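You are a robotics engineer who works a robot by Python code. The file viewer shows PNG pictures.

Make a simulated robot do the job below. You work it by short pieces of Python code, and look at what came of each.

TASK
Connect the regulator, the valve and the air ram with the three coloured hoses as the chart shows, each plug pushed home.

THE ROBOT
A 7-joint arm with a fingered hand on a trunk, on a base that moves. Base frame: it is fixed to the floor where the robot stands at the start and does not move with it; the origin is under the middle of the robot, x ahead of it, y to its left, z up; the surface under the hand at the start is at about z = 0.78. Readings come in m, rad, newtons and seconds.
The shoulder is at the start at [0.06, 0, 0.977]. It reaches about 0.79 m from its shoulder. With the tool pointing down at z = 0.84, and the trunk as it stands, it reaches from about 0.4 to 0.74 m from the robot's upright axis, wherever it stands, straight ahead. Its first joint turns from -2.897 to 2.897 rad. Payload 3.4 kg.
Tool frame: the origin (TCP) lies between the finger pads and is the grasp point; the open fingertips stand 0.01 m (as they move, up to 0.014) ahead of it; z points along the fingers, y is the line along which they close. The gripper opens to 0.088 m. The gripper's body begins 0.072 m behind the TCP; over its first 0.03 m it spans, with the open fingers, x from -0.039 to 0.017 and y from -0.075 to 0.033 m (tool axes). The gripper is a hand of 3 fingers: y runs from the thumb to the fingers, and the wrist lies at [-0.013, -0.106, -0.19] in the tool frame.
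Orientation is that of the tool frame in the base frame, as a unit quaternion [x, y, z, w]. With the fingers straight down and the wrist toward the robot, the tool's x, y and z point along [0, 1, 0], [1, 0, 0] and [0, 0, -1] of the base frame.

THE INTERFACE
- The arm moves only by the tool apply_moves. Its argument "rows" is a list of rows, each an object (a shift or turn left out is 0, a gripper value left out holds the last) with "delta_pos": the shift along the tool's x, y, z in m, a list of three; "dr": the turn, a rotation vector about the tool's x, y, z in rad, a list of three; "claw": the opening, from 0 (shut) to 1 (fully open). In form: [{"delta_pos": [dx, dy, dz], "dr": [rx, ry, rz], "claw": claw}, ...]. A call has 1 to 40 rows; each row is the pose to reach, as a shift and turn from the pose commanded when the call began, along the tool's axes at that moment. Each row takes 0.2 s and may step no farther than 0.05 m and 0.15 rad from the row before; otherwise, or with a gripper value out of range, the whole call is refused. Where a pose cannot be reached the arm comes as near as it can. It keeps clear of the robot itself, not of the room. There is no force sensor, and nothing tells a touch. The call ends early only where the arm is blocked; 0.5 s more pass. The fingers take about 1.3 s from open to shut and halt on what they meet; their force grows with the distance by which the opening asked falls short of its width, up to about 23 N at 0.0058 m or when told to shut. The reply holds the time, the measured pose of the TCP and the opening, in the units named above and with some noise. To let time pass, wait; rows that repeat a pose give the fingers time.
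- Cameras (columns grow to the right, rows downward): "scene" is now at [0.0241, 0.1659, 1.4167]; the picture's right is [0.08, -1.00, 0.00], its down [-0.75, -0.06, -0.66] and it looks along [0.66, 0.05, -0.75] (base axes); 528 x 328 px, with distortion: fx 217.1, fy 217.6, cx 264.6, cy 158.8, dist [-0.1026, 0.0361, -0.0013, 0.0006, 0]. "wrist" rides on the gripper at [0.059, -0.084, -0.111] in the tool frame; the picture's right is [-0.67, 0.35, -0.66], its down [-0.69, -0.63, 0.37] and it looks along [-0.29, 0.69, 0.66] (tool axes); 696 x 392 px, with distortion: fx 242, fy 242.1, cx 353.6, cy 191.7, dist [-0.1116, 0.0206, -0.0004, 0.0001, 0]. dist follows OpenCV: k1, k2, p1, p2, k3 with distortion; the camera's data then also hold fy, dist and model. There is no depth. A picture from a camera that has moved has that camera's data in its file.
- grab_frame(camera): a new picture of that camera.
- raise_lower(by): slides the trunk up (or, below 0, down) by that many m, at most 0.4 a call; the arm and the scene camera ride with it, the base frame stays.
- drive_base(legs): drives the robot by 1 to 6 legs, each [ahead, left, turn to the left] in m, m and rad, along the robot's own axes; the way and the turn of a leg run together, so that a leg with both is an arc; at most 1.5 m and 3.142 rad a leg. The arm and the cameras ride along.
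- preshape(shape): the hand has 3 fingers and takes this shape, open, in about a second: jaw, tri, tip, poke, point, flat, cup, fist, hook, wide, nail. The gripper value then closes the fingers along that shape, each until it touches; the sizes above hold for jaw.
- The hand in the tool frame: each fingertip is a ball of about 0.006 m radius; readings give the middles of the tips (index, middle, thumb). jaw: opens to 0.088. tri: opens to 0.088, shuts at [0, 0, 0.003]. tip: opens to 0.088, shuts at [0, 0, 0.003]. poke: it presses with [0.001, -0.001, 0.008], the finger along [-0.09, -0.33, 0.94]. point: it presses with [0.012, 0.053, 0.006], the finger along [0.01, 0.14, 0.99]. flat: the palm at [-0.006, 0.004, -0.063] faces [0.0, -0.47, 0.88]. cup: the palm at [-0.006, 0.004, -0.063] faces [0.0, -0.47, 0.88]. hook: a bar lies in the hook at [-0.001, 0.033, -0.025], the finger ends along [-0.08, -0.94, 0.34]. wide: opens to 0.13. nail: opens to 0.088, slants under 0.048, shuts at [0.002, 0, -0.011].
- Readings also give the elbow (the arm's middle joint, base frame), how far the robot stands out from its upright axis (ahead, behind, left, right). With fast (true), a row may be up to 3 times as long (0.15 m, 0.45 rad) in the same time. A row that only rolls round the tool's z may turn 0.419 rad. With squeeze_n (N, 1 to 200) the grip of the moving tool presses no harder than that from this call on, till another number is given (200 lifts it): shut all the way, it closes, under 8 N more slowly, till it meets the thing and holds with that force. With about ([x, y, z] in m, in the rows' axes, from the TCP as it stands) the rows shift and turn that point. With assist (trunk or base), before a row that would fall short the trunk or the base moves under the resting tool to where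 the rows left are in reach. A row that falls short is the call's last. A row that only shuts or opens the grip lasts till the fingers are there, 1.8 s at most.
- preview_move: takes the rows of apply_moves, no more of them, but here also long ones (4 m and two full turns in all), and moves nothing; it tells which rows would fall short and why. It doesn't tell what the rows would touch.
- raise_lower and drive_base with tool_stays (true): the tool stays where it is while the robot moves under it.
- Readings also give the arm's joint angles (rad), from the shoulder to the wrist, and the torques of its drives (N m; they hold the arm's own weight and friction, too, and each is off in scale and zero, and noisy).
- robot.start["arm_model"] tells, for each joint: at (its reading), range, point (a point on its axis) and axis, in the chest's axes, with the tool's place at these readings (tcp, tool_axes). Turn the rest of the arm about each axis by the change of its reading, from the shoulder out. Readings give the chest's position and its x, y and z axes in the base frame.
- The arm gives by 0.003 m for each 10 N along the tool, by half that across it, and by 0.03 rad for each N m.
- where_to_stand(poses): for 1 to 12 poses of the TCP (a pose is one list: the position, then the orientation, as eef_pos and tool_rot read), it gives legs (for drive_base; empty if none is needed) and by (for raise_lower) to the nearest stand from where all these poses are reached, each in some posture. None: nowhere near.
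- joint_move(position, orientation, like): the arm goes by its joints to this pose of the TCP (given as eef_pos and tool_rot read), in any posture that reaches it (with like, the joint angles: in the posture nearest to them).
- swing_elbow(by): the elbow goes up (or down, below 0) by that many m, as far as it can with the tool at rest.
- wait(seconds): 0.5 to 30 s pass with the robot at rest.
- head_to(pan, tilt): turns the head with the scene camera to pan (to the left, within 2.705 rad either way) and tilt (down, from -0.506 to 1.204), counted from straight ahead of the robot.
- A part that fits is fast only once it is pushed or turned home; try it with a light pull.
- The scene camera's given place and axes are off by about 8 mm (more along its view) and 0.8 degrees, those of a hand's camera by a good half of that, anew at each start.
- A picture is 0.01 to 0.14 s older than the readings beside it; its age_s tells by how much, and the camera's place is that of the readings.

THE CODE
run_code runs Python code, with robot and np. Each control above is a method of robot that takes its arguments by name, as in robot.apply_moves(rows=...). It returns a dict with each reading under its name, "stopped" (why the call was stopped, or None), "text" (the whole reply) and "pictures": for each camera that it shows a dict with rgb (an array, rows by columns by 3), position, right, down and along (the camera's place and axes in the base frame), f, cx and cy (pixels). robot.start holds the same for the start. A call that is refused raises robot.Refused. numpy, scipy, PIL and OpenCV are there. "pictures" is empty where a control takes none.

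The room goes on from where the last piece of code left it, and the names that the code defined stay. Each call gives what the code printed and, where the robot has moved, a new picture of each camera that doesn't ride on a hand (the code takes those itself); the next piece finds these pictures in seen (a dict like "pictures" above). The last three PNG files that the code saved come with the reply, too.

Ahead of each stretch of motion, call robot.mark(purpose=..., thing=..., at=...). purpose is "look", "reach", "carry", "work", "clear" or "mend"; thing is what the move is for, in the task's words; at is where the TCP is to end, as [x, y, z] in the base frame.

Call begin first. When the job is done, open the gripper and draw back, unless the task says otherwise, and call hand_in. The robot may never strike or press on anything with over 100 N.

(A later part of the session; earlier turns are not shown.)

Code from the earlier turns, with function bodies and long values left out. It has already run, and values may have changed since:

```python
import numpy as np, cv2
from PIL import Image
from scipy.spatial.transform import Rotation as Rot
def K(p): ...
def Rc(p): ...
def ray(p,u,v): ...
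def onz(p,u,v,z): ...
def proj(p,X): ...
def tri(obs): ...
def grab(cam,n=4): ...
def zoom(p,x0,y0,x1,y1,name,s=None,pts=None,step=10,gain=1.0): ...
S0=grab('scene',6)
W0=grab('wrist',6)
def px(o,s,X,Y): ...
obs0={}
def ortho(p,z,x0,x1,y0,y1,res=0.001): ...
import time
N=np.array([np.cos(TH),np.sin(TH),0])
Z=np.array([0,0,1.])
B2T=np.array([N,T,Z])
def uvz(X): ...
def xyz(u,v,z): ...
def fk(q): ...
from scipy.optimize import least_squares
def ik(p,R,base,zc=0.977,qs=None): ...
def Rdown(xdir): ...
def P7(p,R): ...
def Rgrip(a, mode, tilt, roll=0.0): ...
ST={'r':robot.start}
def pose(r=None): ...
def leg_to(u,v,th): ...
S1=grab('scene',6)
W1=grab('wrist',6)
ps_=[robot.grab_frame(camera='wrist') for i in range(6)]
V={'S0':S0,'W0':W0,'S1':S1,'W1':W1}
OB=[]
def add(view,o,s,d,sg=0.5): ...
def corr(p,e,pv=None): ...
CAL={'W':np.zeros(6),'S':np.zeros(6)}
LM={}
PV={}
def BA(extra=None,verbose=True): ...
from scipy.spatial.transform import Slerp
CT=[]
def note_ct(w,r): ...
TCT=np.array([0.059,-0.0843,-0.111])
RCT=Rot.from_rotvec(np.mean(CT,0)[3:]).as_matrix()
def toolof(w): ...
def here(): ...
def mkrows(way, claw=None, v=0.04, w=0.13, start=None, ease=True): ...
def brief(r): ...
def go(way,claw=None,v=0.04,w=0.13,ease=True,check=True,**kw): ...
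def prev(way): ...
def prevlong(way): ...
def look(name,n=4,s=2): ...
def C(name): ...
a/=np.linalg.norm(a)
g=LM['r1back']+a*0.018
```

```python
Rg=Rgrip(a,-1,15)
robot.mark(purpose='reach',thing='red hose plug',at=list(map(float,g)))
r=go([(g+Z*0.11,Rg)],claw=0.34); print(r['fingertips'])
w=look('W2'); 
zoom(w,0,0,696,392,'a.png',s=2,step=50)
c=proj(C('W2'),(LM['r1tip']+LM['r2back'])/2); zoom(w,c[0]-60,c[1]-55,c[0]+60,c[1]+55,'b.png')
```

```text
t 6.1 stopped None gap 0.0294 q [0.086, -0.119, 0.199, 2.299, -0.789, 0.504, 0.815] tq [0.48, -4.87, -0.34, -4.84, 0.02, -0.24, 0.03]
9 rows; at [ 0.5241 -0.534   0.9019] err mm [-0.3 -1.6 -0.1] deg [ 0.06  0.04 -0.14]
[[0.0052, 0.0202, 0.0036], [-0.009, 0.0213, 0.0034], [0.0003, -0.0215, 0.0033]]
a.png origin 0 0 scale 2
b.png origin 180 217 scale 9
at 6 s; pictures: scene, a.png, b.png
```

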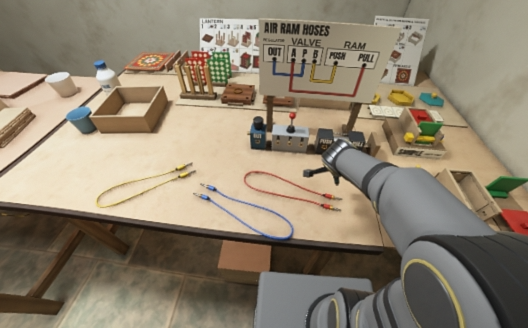

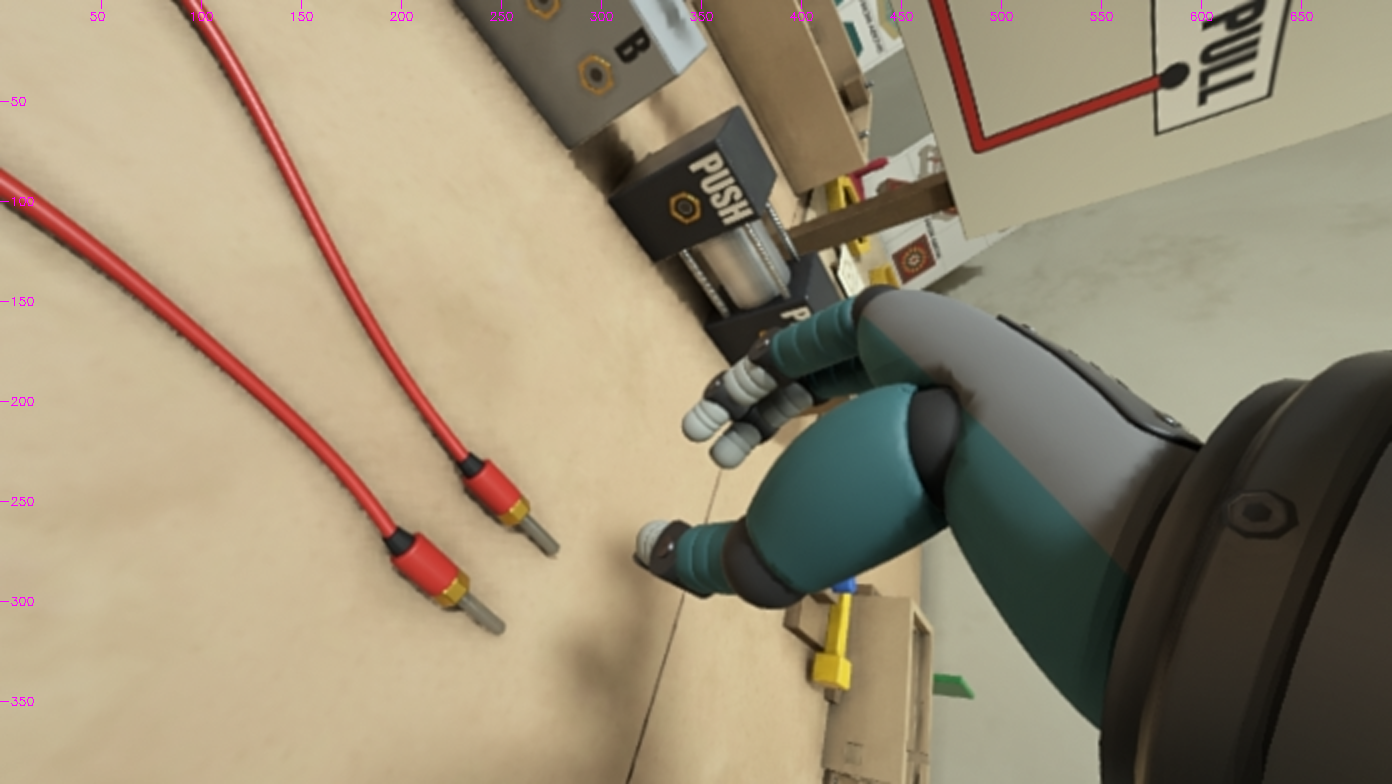

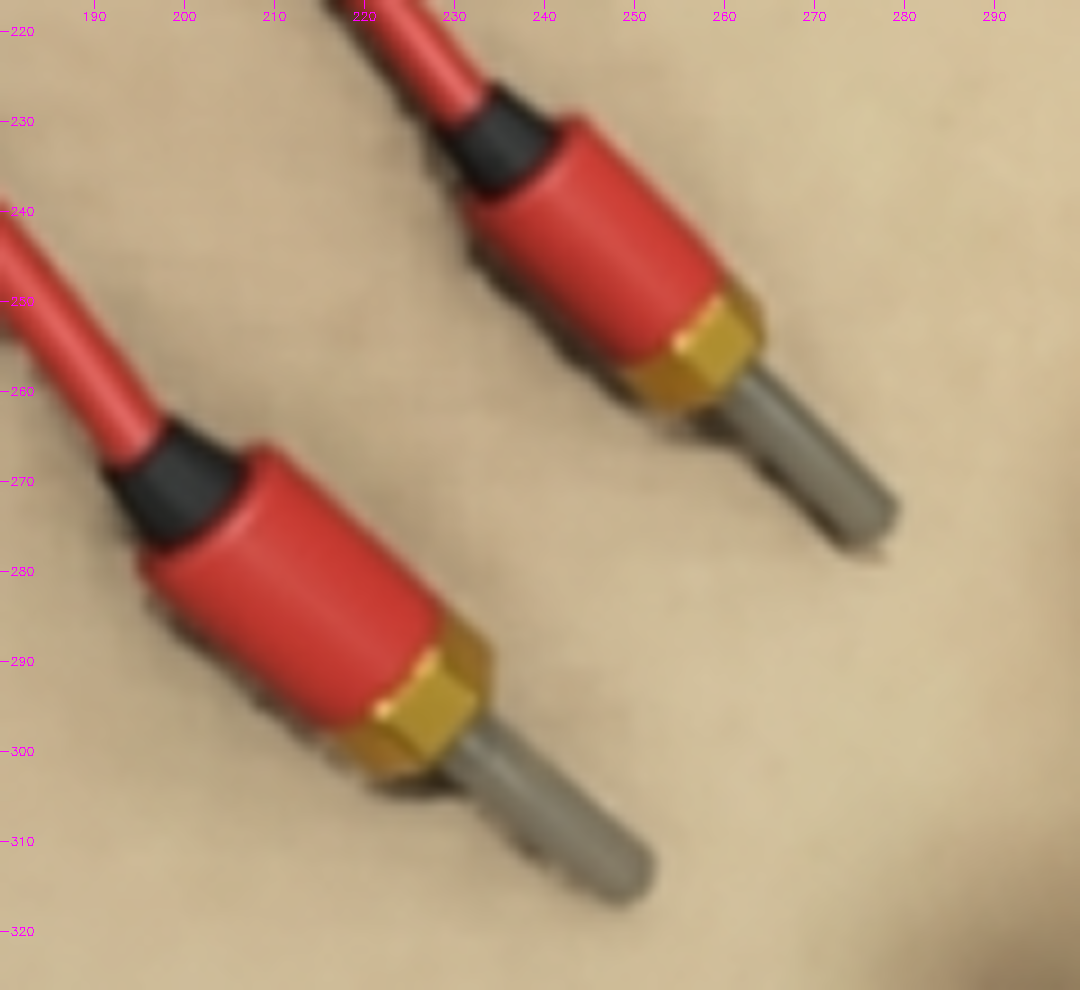

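```python
zoom(w,245,0,375,135,'a.png',s=8,gain=1.4)
zoom(w,320,82,365,127,'b.png',s=20,gain=1.8)
zoom(w,300,160,420,310,'c.png',s=6)
```

```text
a.png origin 245 0 scale 8
b.png origin 320 82 scale 20
c.png origin 300 160 scale 6
at 6 s; pictures: a.png, b.png, c.png
```

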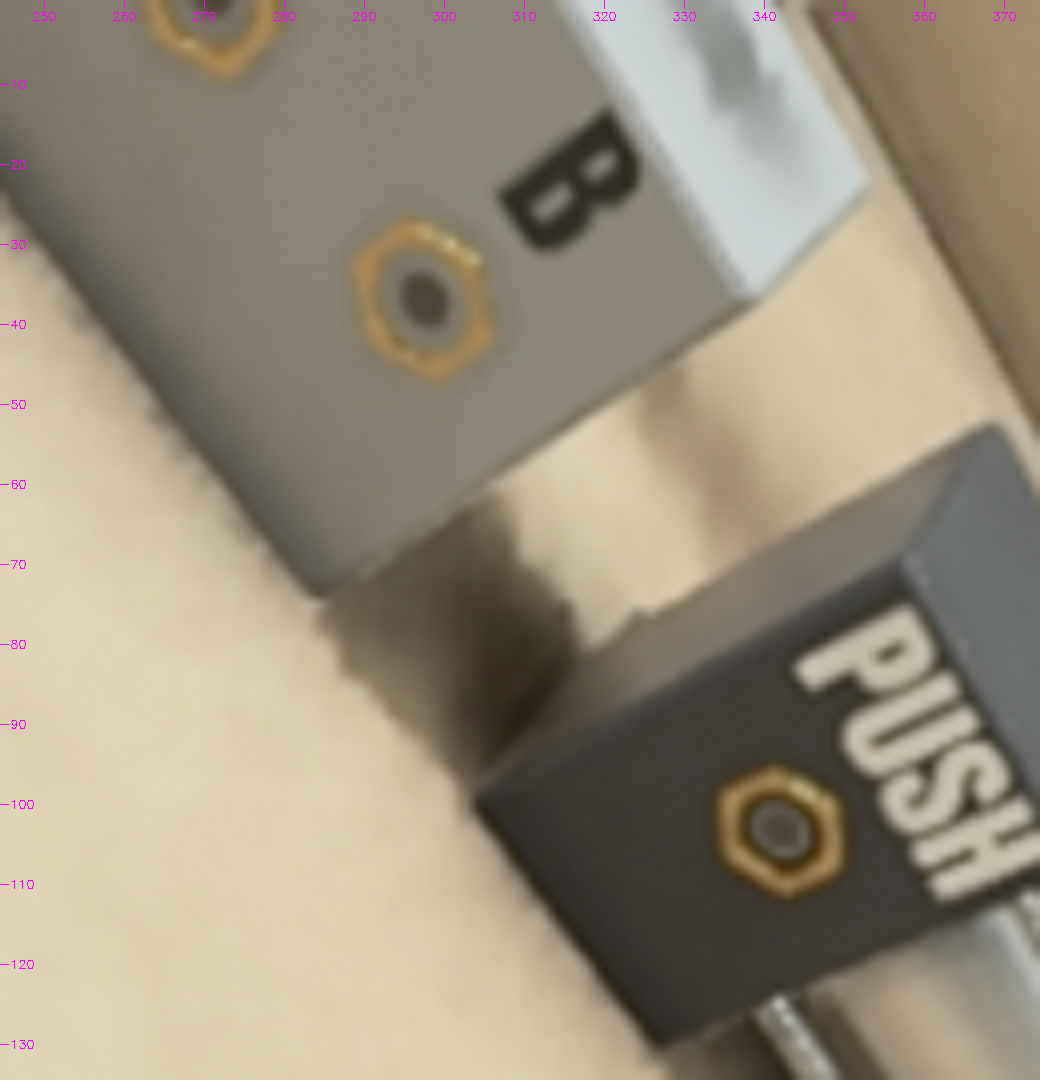

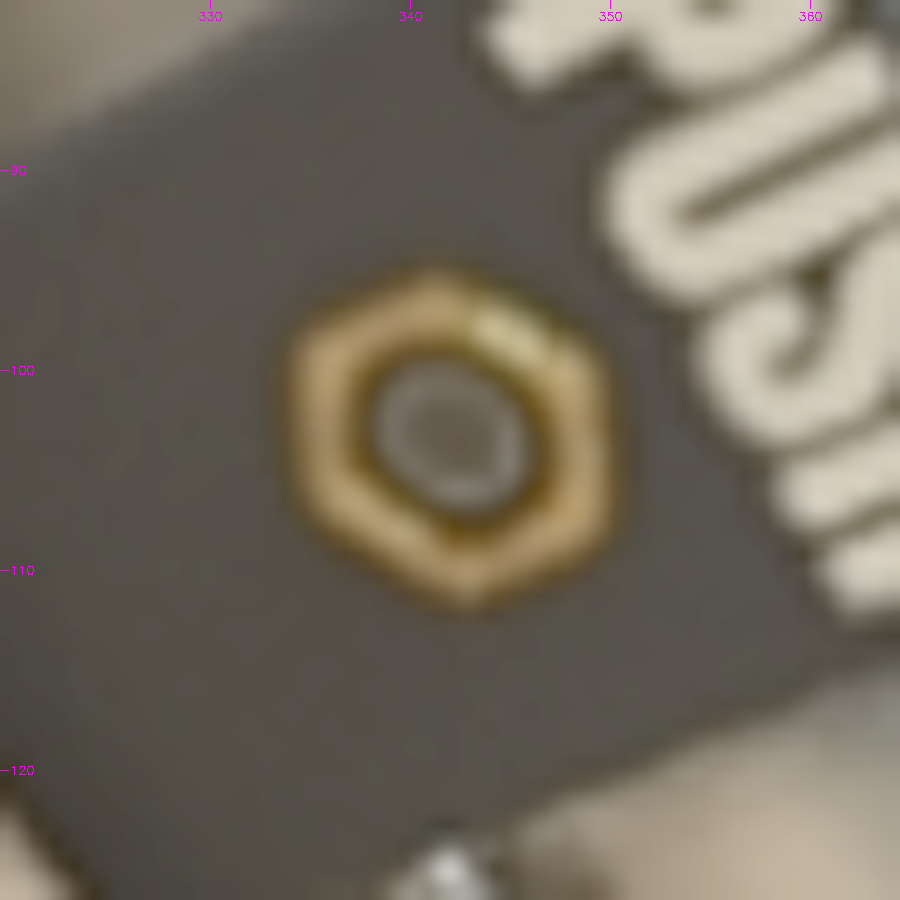

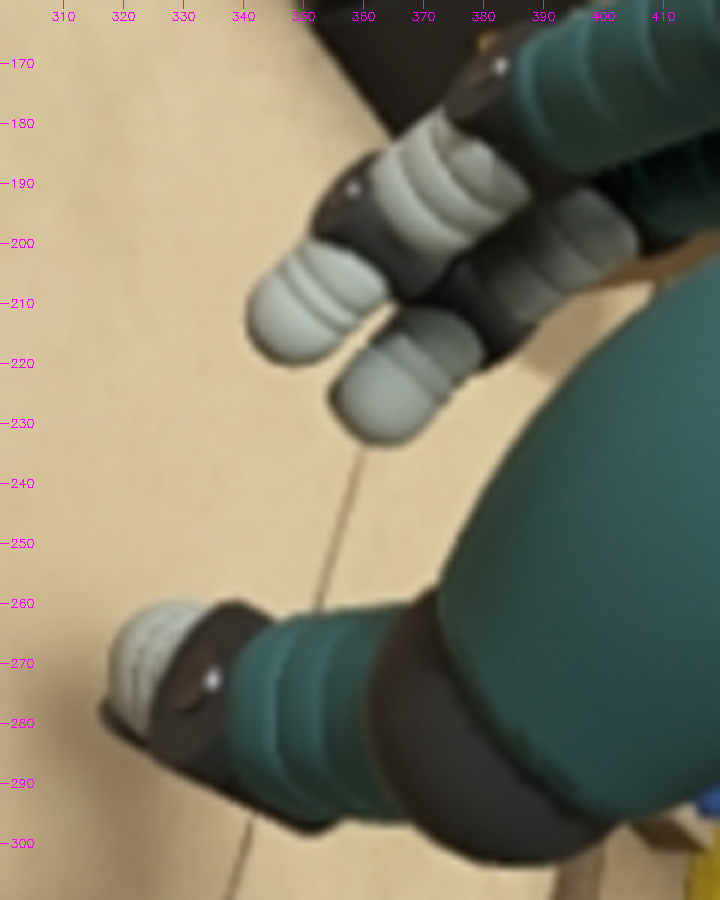

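```python
add('W2',(245,0),8,{'B':(424,299),'PUSH':(781,831),'c3':(750,302),'c5':(316,598)},0.35)
add('W2',(180,217),9,{'r1tip':(872,522),'r1back':(470,107),'r2tip':(625,878),'r2back':(137,447)},0.8)
FT=[(np.array(r['fingertips'][0]),px((300,160),6,295,318)),(np.array(r['fingertips'][1]),px((300,160),6,381,397))]
def camtool(e=None):
    p=dict(W0); p['position']=TCT; p['right'],p['down'],p['along']=RCT.T; return corr(p,CAL['W'] if e is None else e)
def BA(extra=None,verbose=True):
    views=sorted({o[0] for o in OB}); names=sorted({o[1] for o in OB if len({x[0] for x in OB if x[1]==o[1]})>1})
    ob=[o for o in OB if o[1] in names]
    X0=[LM[n] if n in LM else tri([(V[o[0]],o[2],o[3]) for o in ob if o[1]==n])[0] for n in names]
    byv={v:[o for o in ob if o[0]==v] for v in views}
    idx={v:[names.index(o[1]) for o in byv[v]] for v in views}
    uv={v:np.array([[o[2],o[3],o[4]] for o in byv[v]]) for v in views}
    nv=len(views); FX=np.array([f[0] for f in FT]); FU=np.array([f[1] for f in FT])
    def unpack(x): return x[:6],x[6:12],x[12:12+6*nv].reshape(-1,6),x[12+6*nv:].reshape(-1,3)
    def f(x,ret=False):
        w,s,pv,X=unpack(x); res=[w[:3]/0.003,w[3:]/0.005,s[:3]/0.006,s[3:]/0.009]; det={}
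        for i,v in enumerate(views):
            k=3. if v in('S0','W0') else 1.
            res+= [pv[i,:3]/(0.0003*k),pv[i,3:]/(0.0012*k**.5)]
            if not idx[v]: continue
            e=np.atleast_2d(proj(corr(V[v],w if v[0]=='W' else s,pv[i]),X[idx[v]]))-uv[v][:,:2]; det[v]=e
            res.append((e/uv[v][:,2:]).ravel())
        ef=proj(camtool(w),FX)-FU; res.append(ef.ravel()/1.2)
        if ret: print('finger res',ef.round(1).tolist())
        if extra: res.append(extra(dict(zip(names,X))))
        return det if ret else np.concatenate(res)
    x0=np.r_[CAL['W'],CAL['S'],np.concatenate([PV.get(v,np.zeros(6)) for v in views]),np.ravel(X0)]
    s=least_squares(f,x0,loss='soft_l1',f_scale=2,x_scale=0.001)
    w,sc,pv,X=unpack(s.x); CAL['W']=w;CAL['S']=sc; LM.update(dict(zip(names,X))); PV.update(dict(zip(views,pv)))
    sd=np.sqrt(np.diag(np.linalg.pinv(s.jac.T@s.jac))); sw,ss,_,sX=unpack(sd)
    print('W',w,sw);print('S',sc)
    det=f(s.x,True)
    for v in det: print(v,'rms %.2f'%np.sqrt((det[v]**2).mean()),[(o[1],e.round(1).tolist()) for o,e in zip(byv[v],det[v]) if np.abs(e).max()>2*o[4]],(PV[v]*1000).round(1))
    for n,x,e in zip(names,X,sX):
        if verbose is True or n in verbose: print(n,uvz(x),(e*1000).round(1))
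BA()
```

```text
W [-0.0002 -0.0018  0.0022 -0.0061  0.0087  0.0036] [0.0007 0.0008 0.0025 0.0029 0.0029 0.0038]
S [ 0.0021 -0.0012 -0.0043  0.0054 -0.0025 -0.009 ]
finger res [[-0.3, 0.2], [0.0, -0.7]]
S0 rms 0.22 [] [-0.1 -0.3 -0.1 -1.   0.3 -0.6]
S1 rms 0.29 [('c5', [-0.4, 1.0])] [-0.   0.   0.   0.3 -0.1  0.4]
W0 rms 0.42 [('c5', [-2.5, -0.0])] [-0.5  0.1 -0.2  0.7  2.4 -1. ]
W1 rms 0.27 [] [ 0.1 -0.  -0.  -0.  -0.8 -0.6]
W2 rms 0.22 [] [-0.   0.   0.  -0.2 -0.1  0.3]
A [ 0.7242 -0.3443  0.8307] [2.4 1.7 3.1]
B [ 0.7246 -0.4348  0.8298] [2.3 1.5 2.3]
OUT [ 0.7247 -0.2641  0.8294] [2.3 1.7 3.1]
P [ 0.7239 -0.3887  0.8305] [2.4 1.6 3.1]
PULL [ 0.722  -0.6452  0.8301] [3.4 1.8 3.7]
PUSH [ 0.7237 -0.5253  0.83  ] [2.5 1.4 2.3]
b1back [ 0.5112 -0.1467  0.7868] [2.9 2.  6.1]
b1tip [ 0.531  -0.0824  0.7887] [2.8 2.  6. ]
b2back [ 0.472  -0.1343  0.7866] [2.5 2.  5.8]
b2tip [ 0.4906 -0.069   0.7879] [2.5 2.1 5.8]
ball [ 0.7555 -0.3895  0.9416] [2.3 1.5 2.7]
c1 [ 0.727  -0.2357  0.7829] [2.4 1.8 3.3]
c2 [ 0.7254 -0.32    0.8717] [2.3 1.6 2.9]
c3 [ 0.7265 -0.4588  0.8704] [2.2 1.4 2.1]
c4 [ 0.7253 -0.3201  0.7871] [2.5 1.8 3.3]
c5 [ 0.7264 -0.4595  0.7822] [2.6 1.6 2.7]
r1back [ 0.5294 -0.5136  0.7898] [2.6 1.7 4.4]
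r1tip [ 0.5194 -0.5806  0.7834] [2.7 2.3 4.1]
r2back [ 0.489  -0.5052  0.7891] [2.3 1.9 4.8]
r2tip [ 0.4768 -0.5722  0.7823] [2.4 2.5 4.2]
y1back [0.5804 0.0282 0.7969] [2.9 2.6 5.9]
y1tip [ 0.6226 -0.0235  0.7865] [3.5 2.6 6.7]
y2back [0.5463 0.0054 0.799 ] [2.7 2.4 5.8]
y2tip [ 0.5861 -0.048   0.7887] [3.2 2.3 6.4]
at 6 s; pictures: none, as the robot has not moved
```

```python
# plug model, s=0 at the rear of the coloured body
DIM=dict(lc=0.008,rc0=0.004,rc1=0.006,lb=0.024,rb=0.008,ln=0.007,rn=0.0088,lp=0.028,rp=0.0033)
def adir(yaw,pit): return np.array([np.cos(yaw)*np.cos(pit),np.sin(yaw)*np.cos(pit),np.sin(pit)])
def ring(o,a,s,r,n=28,ph=0):
    e1=np.cross(a,[0.13,0.21,0.97]);e1/=np.linalg.norm(e1);e2=np.cross(a,e1);t=np.arange(n)*2*np.pi/n+ph
    return o+a*s+r*(np.outer(np.cos(t),e1)+np.outer(np.sin(t),e2))
def parts(o,a,D,ph=0):
    s1=D['lb'];s2=s1+D['ln'];s3=s2+D['lp']
    return [(-0.016,-D['lc'],np.vstack([ring(o,a,-0.013,0.003),ring(o,a,-D['lc'],0.003)])),
      (-D['lc'],0,np.vstack([ring(o,a,-D['lc'],D['rc0']),ring(o,a,0,D['rc1'])])),
      (0,s1,np.vstack([ring(o,a,0,D['rb']),ring(o,a,s1,D['rb'])])),
      (s1,s2,np.vstack([ring(o,a,s1,D['rn'],6,ph),ring(o,a,s2,D['rn'],6,ph)])),
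      (s2,s3,np.vstack([ring(o,a,s2,D['rp']),ring(o,a,s3-0.001,D['rp']),ring(o,a,s3,D['rp']-0.001)]))]
from scipy.spatial import ConvexHull
def render(cam,o,a,D,box,ph=0,blur=0.8):
    x0,y0,x1,y1=box; yy,xx=np.mgrid[y0:y1,x0:x1]; Q=np.stack([xx.ravel(),yy.ravel(),np.ones(xx.size)])
    pp=parts(o,a,D,ph); sc=(np.array(cam['position'])-o)@a
    order=np.argsort([-max(p[0]-sc,sc-p[1],0) for p in pp]); M=np.zeros((6,)+xx.shape); M[5]=1
    for i in order:
        h=ConvexHull(proj(cam,pp[i][2])); d=(h.equations@Q).max(0).reshape(xx.shape); m=np.clip(0.5-d/1.2,0,1)
        M*=1-m; M[i]+=m
    return np.array([cv2.GaussianBlur(m,(0,0),blur) for m in M])
def feat(rgb):
    f=rgb.astype(float); s=f.sum(-1)+90
    return np.stack([(f[...,0]-f[...,1])/s*10,(f[...,1]-f[...,2])/s*10,np.log(s)*1.0],-1)
def prepview(cam,o,a,D,ph=0,mask=None,grow=4):
    uv=proj(cam,np.vstack([p[2] for p in parts(o,a,D)])); H,W=cam['rgb'].shape[:2]
    box=(max(0,int(uv[:,0].min())-7),max(0,int(uv[:,1].min())-7),min(W,int(uv[:,0].max())+8),min(H,int(uv[:,1].max())+8))
    M=render(cam,o,a,D,box,ph); k=cv2.getStructuringElement(cv2.MORPH_ELLIPSE,(2*grow+1,)*2)
    sel=cv2.dilate((M[1:5].sum(0)>0.5).astype(np.uint8),k)>0
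    if mask is not None: sel&=mask[box[1]:box[3],box[0]:box[2]]
    return dict(cam=cam,box=box,sel=sel,F=feat(cam['rgb'][box[1]:box[3],box[0]:box[2]])[sel])
def photo(pv,o,a,D,ph):
    M=render(pv['cam'],o,a,D,pv['box'],ph); A=np.array([M[0]+M[2],M[1],M[3],M[4],M[5]])[:,pv['sel']].T
    c=np.linalg.solve(A.T@A+1e-3*np.eye(5),A.T@pv['F']); return ((A@c-pv['F'])/0.6).ravel()
def fitplug(cams,o,a,ph=0,free=(),masks=None,prior=None,it=3,D=None):
    D=dict(D or DIM); masks=masks or [None]*len(cams)
    for k in range(it):
        e1=np.cross(a,[0.13,0.21,0.97]);e1/=np.linalg.norm(e1);e2=np.cross(a,e1)
        pvs=[prepview(c,o,a,D,ph,m,grow=5 if k==0 else 3) for c,m in zip(cams,masks)]
        def un(x):
            d=dict(D); 
            for j,n in enumerate(free): d[n]=D[n]+x[6+j]*1e-3
            aa=a+(e1*x[3]+e2*x[4])*0.03; return o+x[:3]*1e-3,aa/np.linalg.norm(aa),d,ph+x[5]*0.1
        def f(x):
            oo,aa,d,p=un(x); rs=[photo(pv,oo,aa,d,p) for pv in pvs]+[x[5:]*0.05]
            if prior: rs.append(prior(oo,aa))
            return np.concatenate(rs)
        def jac(x):
            return np.array([(f(x+h)-f(x-h))/0.1 for h in np.eye(len(x))*0.05]).T
        s=least_squares(f,np.zeros(6+len(free)),jac,max_nfev=25); o,a,D,ph=un(s.x)
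    return o,a,ph,D,s.cost
def overlay(cam,plugs,name,pad=18,gain=1.2,pts=None):
    uv=np.vstack([proj(cam,p[2]) for o,a,ph in plugs for p in parts(o,a,DIM)]); H,W=cam['rgb'].shape[:2]
    x0,y0=np.maximum(uv.min(0).astype(int)-pad,0); x1,y1=np.minimum(uv.max(0).astype(int)+pad,[W,H]); s=max(1,int(min(1100/(x1-x0),900/(y1-y0))))
    im=cv2.resize(cam['rgb'][y0:y1,x0:x1],None,fx=s,fy=s,interpolation=cv2.INTER_CUBIC); im=(255*(im/255.)**(1/gain)).astype(np.uint8)
    for o,a,ph in plugs:
        for p in parts(o,a,DIM,ph)[1:]:
            q=((proj(cam,p[2])-[x0,y0]+.5)*s).astype(np.int32); cv2.polylines(im,[cv2.convexHull(q)],True,(0,255,0),1)
    if pts is not None:
        for u,v in np.atleast_2d(proj(cam,pts)): cv2.drawMarker(im,(int((u-x0+.5)*s),int((v-y0+.5)*s)),(0,255,255),cv2.MARKER_CROSS,11,1)
    Image.fromarray(im).save(name); print(name,'origin',x0,y0,'scale',s)
def desc(o,a): 
    b=uvz(a); return 'o %s yaw %.1f pitch %.1f'%(uvz(o),np.degrees(np.arctan2(b[1],b[0])),np.degrees(np.arcsin(b[2])))
PL={}
t0=time.time()
for k in ('r1','r2'):
    a_=LM[k+'tip']-LM[k+'back'];a_/=np.linalg.norm(a_); o_=LM[k+'back']+a_*0.008
    best=min([fitplug([C('W2'),C('W1')],o_,a_,ph,free=tuple(DIM),it=2) for ph in (0,0.5)],key=lambda z:z[4])
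    print(k,desc(*best[:2]),best[2],{n:round(v*1000,1) for n,v in best[3].items()},best[4]); PL[k]=best
print(time.time()-t0)
DIM={n:(PL['r1'][3][n]+PL['r2'][3][n])/2 for n in DIM}
overlay(C('W2'),[PL[k][:3] for k in('r1','r2')],'a.png')
```

```text
r1 o [ 0.5283 -0.5213  0.7885] yaw -101.2 pitch 3.4 0.31875897777161977 {'lc': np.float64(7.4), 'rc0': np.float64(4.3), 'rc1': np.float64(4.6), 'lb': np.float64(21.6), 'rb': np.float64(7.2), 'ln': np.float64(7.8), 'rn': np.float64(7.0), 'lp': np.float64(25.8), 'rp': np.float64(3.3)} 236.20124809388975
r2 o [ 0.4877 -0.5133  0.788 ] yaw -102.8 pitch 5.1 0.37092681469938027 {'lc': np.float64(7.4), 'rc0': np.float64(3.9), 'rc1': np.float64(4.5), 'lb': np.float64(21.5), 'rb': np.float64(7.3), 'ln': np.float64(7.7), 'rn': np.float64(6.9), 'lp': np.float64(25.0), 'rp': np.float64(3.2)} 210.67178827760873
36.70803236961365
a.png origin 168 203 scale 6
at 6 s; pictures: a.png
```

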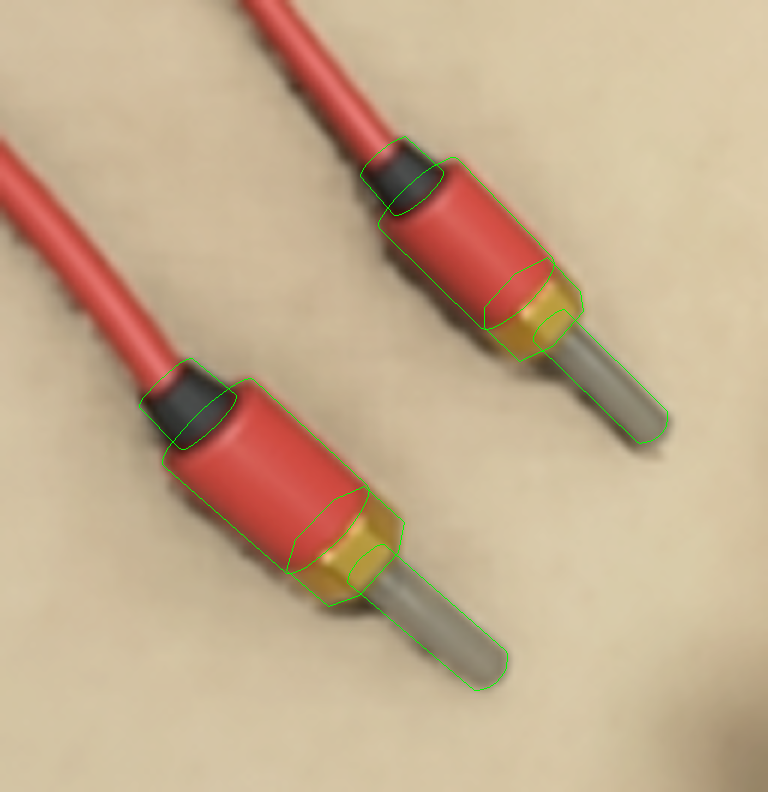

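```python
o_,a_=PL['r1'][:2]; ah=a_*[1,1,0];ah/=np.linalg.norm(ah)
Rg=Rgrip(ah,-1,15); g=o_+ah*0.010+Rg[:,2]*-0.003
r=go([(g+Z*0.035,Rg)],v=0.025)
w=look('W3'); 
zoom(w,0,0,696,392,'a.png',s=2,step=50)
overlay(C('W3'),[PL[k][:3] for k in('r1','r2')],'b.png')
zoom(w,290,0,430,150,'c.png',s=7,gain=1.4)
```

```text
t 7.4 stopped None gap 0.0294 q [0.089, 0.103, 0.236, 2.358, -1.34, 0.438, 1.436] tq [0.31, -6.15, -0.19, -3.71, -0.1, 0.01, 0.09]
4 rows; at [ 0.5274 -0.5306  0.8269] err mm [ 0.9 -0.2  0.5] deg [-0.   -0.05  0.48]
a.png origin 0 0 scale 2
b.png origin 220 200 scale 5
c.png origin 290 0 scale 7
at 7 s; pictures: scene, a.png, b.png, c.png
```

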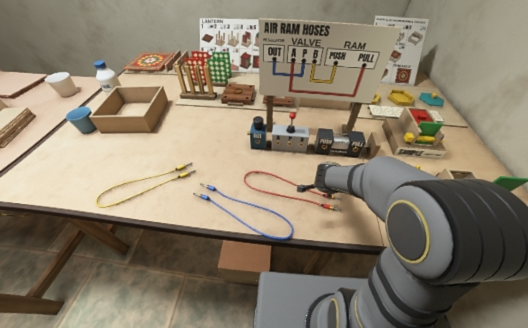

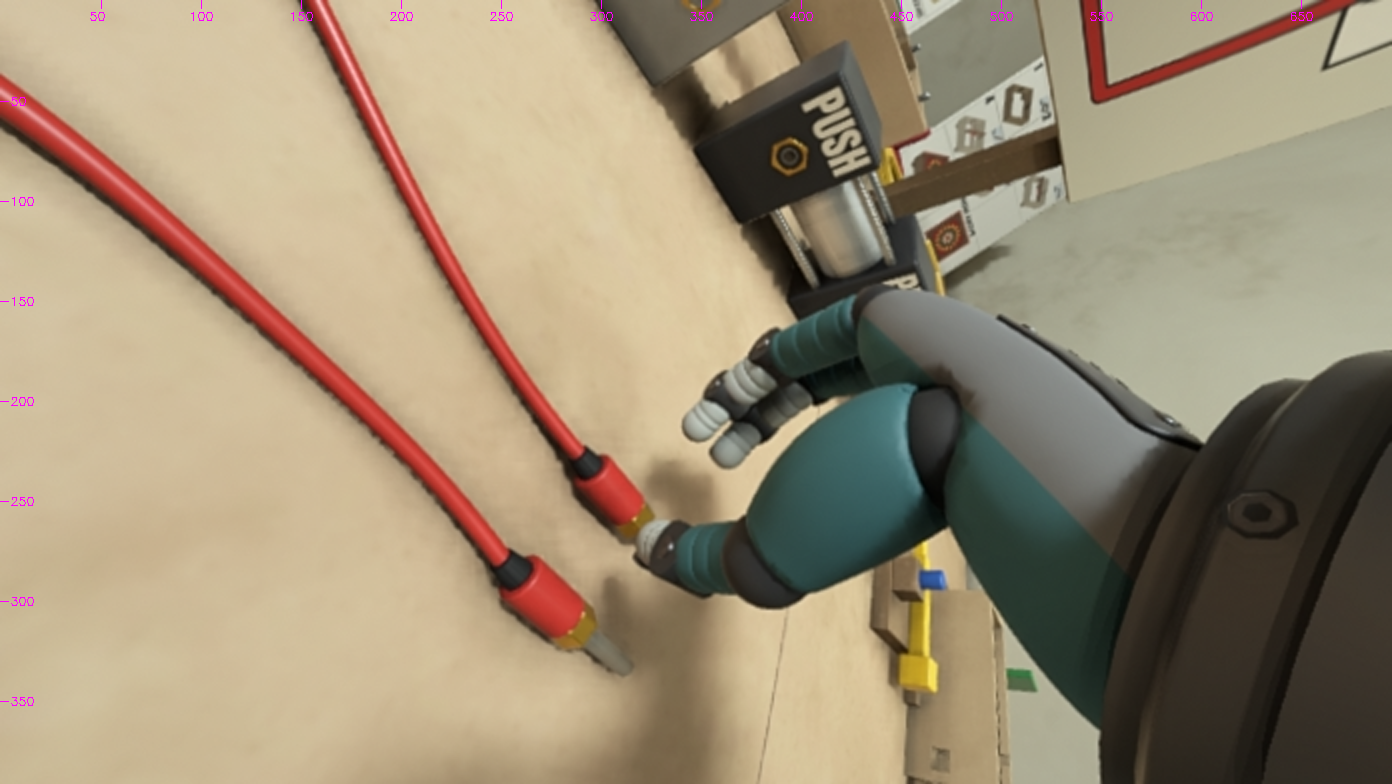

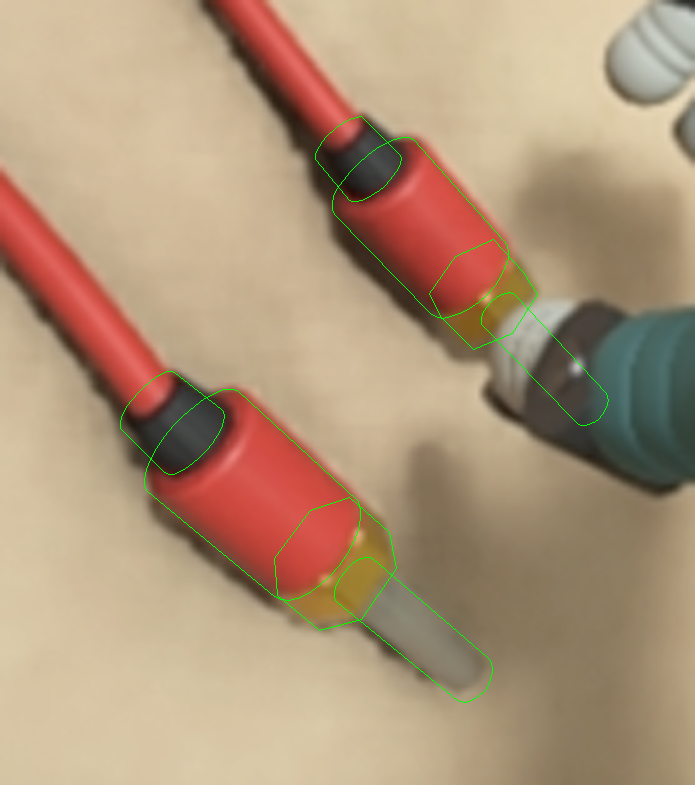

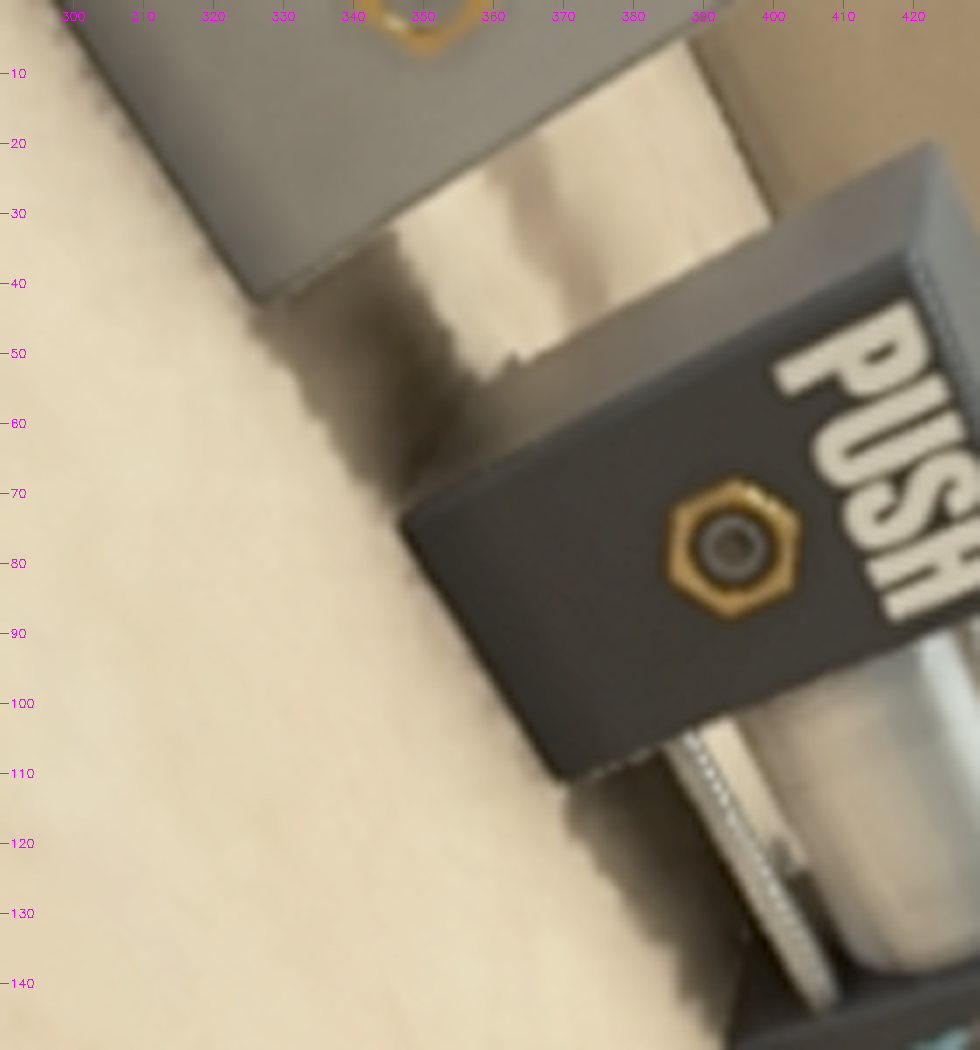

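```python
add('W3',(290,0),7,{'PUSH':(733,548),'c5':(257,304),'d1':(399,522),'d2':(563,787),'d3':(904,255)},0.35)
add('W2',(245,0),8,{'d1':(472,800),'d2':(657,1051),'d3':(904,560)},0.4)
add('W1',(160,100),6,{'d1':(591,769),'d2':(690,859),'d3':(690,706)},0.5)
add('W3',(220,200),5,{'r2tip':(461,664),'r2back':(147,402),'r1back':(341,137)},0.8)
BA(verbose=['PUSH','B','A','r1back','r2back','r2tip','r1tip','d1','d2','c5'])
def polymask(polys):
    m=np.ones((392,696),np.uint8)
    for p in polys: cv2.fillPoly(m,[np.array(p,np.int32)],0)
    return m>0
HM=polymask([[(315,270),(320,260),(330,257),(370,255),(400,200),(696,150),(696,392),(550,392),(400,310),(350,303),(314,281)],[(338,210),(350,195),(380,160),(440,140),(440,190),(370,236),(355,233)]])
for k in ('r1','r2'):
    o_,a_,ph=PL[k][:3]
    best=fitplug([C('W2'),C('W3')],o_,a_,ph,free=tuple(DIM),it=2,masks=[HM,HM])
    print(k,desc(*best[:2]),best[2],{n:round(float(v)*1000,1) for n,v in best[3].items()},best[4]); PL[k]=best
DIM={n:(PL['r1'][3][n]+PL['r2'][3][n])/2 for n in DIM}
overlay(C('W2'),[PL[k][:3] for k in('r1','r2')],'a.png');overlay(C('W3'),[PL[k][:3] for k in('r1','r2')],'b.png')
```

```text
W [-0.0002 -0.0018  0.0021 -0.0063  0.0087  0.0042] [0.0007 0.0008 0.0025 0.0027 0.0026 0.0035]
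S [ 0.0021 -0.0011 -0.0038  0.006  -0.0024 -0.0085]
finger res [[-0.4, 0.2], [0.0, -0.7]]
S0 rms 0.23 [] [-0.1 -0.4 -0.1 -1.   0.2 -0.8]
S1 rms 0.29 [('c5', [-0.5, 1.0])] [-0.   0.   0.   0.3 -0.   0.4]
W0 rms 0.44 [('c5', [-2.6, -0.0])] [-0.5  0.  -0.2  0.5  2.2 -1.1]
W1 rms 0.34 [] [ 0.1 -0.  -0.  -0.2 -0.7 -0.6]
W2 rms 0.24 [] [-0.   0.1  0.2  0.2 -0.6  0.8]
W3 rms 0.22 [] [ 0.  -0.1 -0.1 -0.1  0.6 -0.4]
A [ 0.724  -0.3443  0.8312] [2.3 1.6 3. ]
B [ 0.7242 -0.4347  0.8306] [2.2 1.4 2.1]
PUSH [ 0.7226 -0.5248  0.8314] [2.3 1.2 1.9]
c5 [ 0.7261 -0.459   0.7829] [2.3 1.4 2.1]
d1 [ 0.7264 -0.4982  0.7829] [2.5 1.3 2.2]
d2 [ 0.7233 -0.5515  0.7842] [2.7 1.3 2.2]
r1back [ 0.5298 -0.5139  0.7884] [2.3 1.5 2.8]
r1tip [ 0.5195 -0.5802  0.7839] [2.7 2.2 4. ]
r2back [ 0.489  -0.5053  0.7884] [2.1 1.6 3.1]
r2tip [ 0.4773 -0.5712  0.7841] [2.1 2.  2.6]
r1 o [ 0.5281 -0.5208  0.7901] yaw -101.5 pitch 2.4 0.37792000662000286 {'lc': 7.5, 'rc0': 4.4, 'rc1': 4.5, 'lb': 21.2, 'rb': 7.1, 'ln': 7.9, 'rn': 7.0, 'lp': 25.4, 'rp': 3.9} 475.191214705067
r2 o [ 0.4878 -0.5128  0.7894] yaw -102.7 pitch 3.1 0.3606079171305062 {'lc': 7.5, 'rc0': 4.1, 'rc1': 4.7, 'lb': 21.1, 'rb': 7.2, 'ln': 7.5, 'rn': 6.8, 'lp': 24.8, 'rp': 3.1} 425.8089851478231
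a.png origin 168 203 scale 6
b.png origin 221 199 scale 5
at 7 s; pictures: a.png, b.png
```

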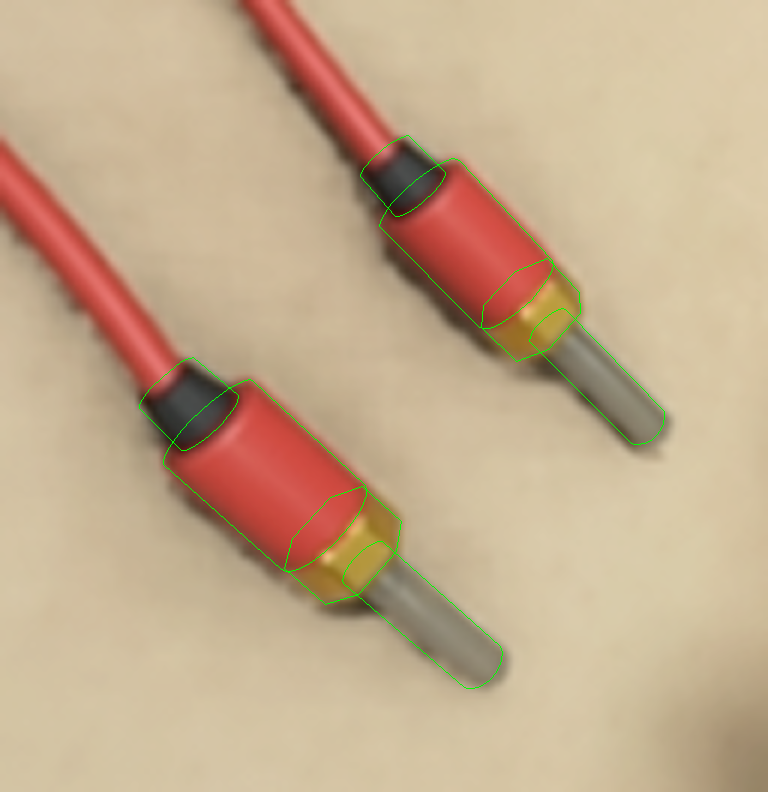

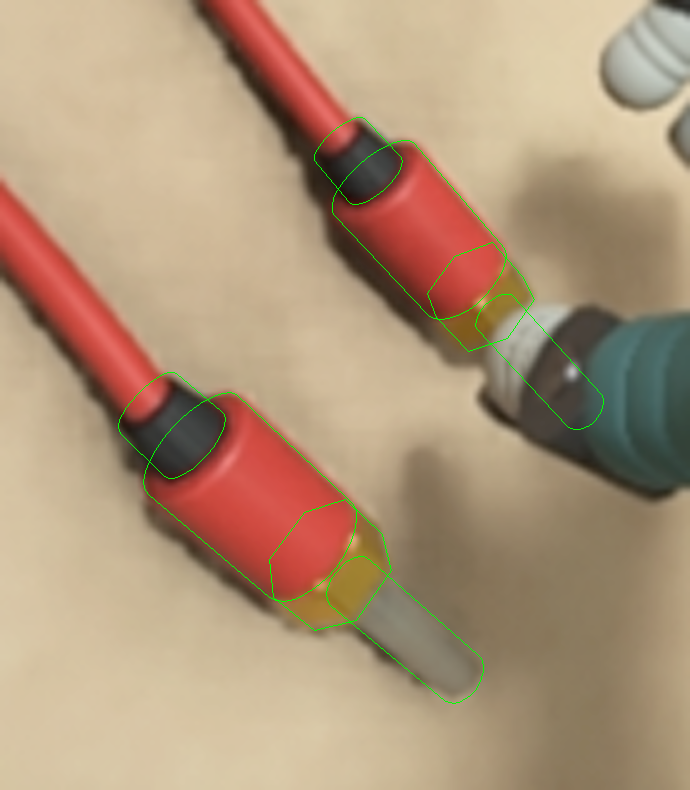

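```python
o_,a_=PL['r1'][:2]
ah=xyz(np.cos(np.radians(-100.5)),np.sin(np.radians(-100.5)),0)
Rg=Rgrip(ah,-1,15); g=o_+ah*0.010-Rg[:,2]*0.0033; g[2]=0.7935; g+=N*0.0005
r=go([(g,Rg)],v=0.012)
w=look('W4'); print(r['fingertips'])
overlay(C('W4'),[PL[k][:3] for k in('r1','r2')],'b.png',pad=40)
```

```text
t 8.6 stopped None gap 0.0294 q [0.061, 0.216, 0.215, 2.367, -1.611, 0.445, 1.723] tq [0.17, -6.74, 0.06, -3.35, -0.1, 0.22, 0.1]
3 rows; at [ 0.5281 -0.528   0.793 ] err mm [ 1.2  1.8 -0.5] deg [ 0.01  0.01 -0.21]
[[0.0048, 0.0211, 0.0029], [-0.009, 0.0213, 0.0034], [0.0003, -0.0215, 0.0033]]
b.png origin 239 174 scale 4
at 9 s; pictures: scene, b.png
```

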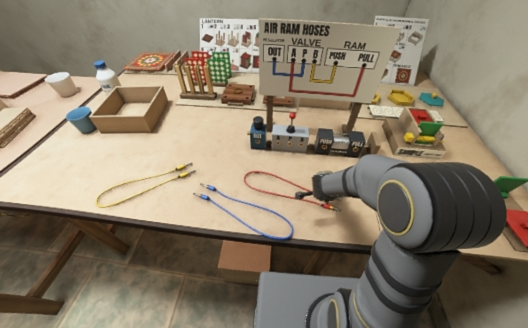

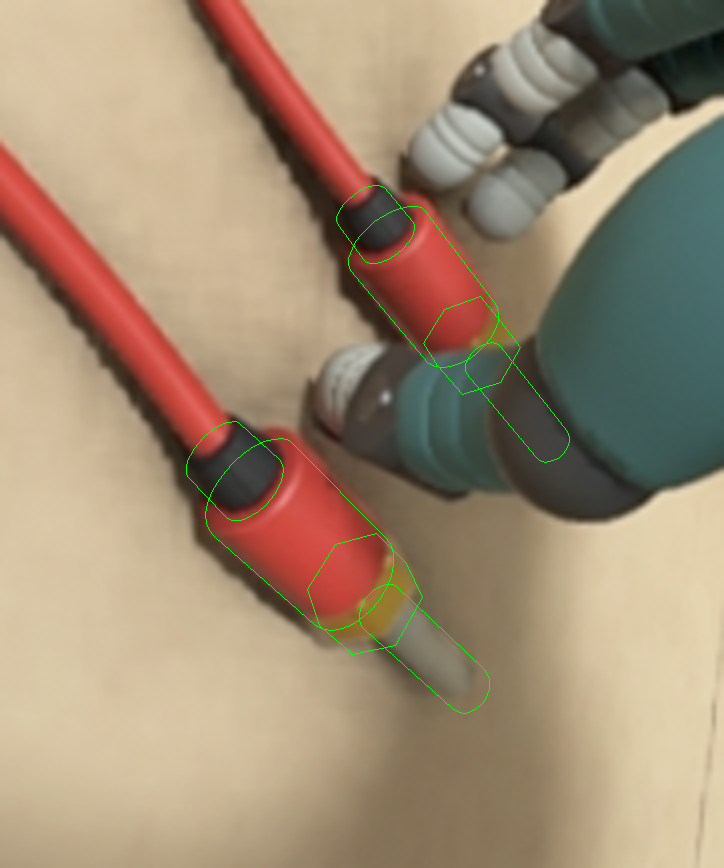

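```python
zoom(V['W4'],275,265,375,365,'a.png',s=10,gain=1.3)
zoom(V['W3'],235,260,335,350,'b.png',s=10,gain=1.3)
zoom(V['W4'],310,195,390,285,'c.png',s=11,gain=1.3)
```

```text
a.png origin 275 265 scale 10
b.png origin 235 260 scale 10
c.png origin 310 195 scale 11
at 9 s; pictures: a.png, b.png, c.png
```

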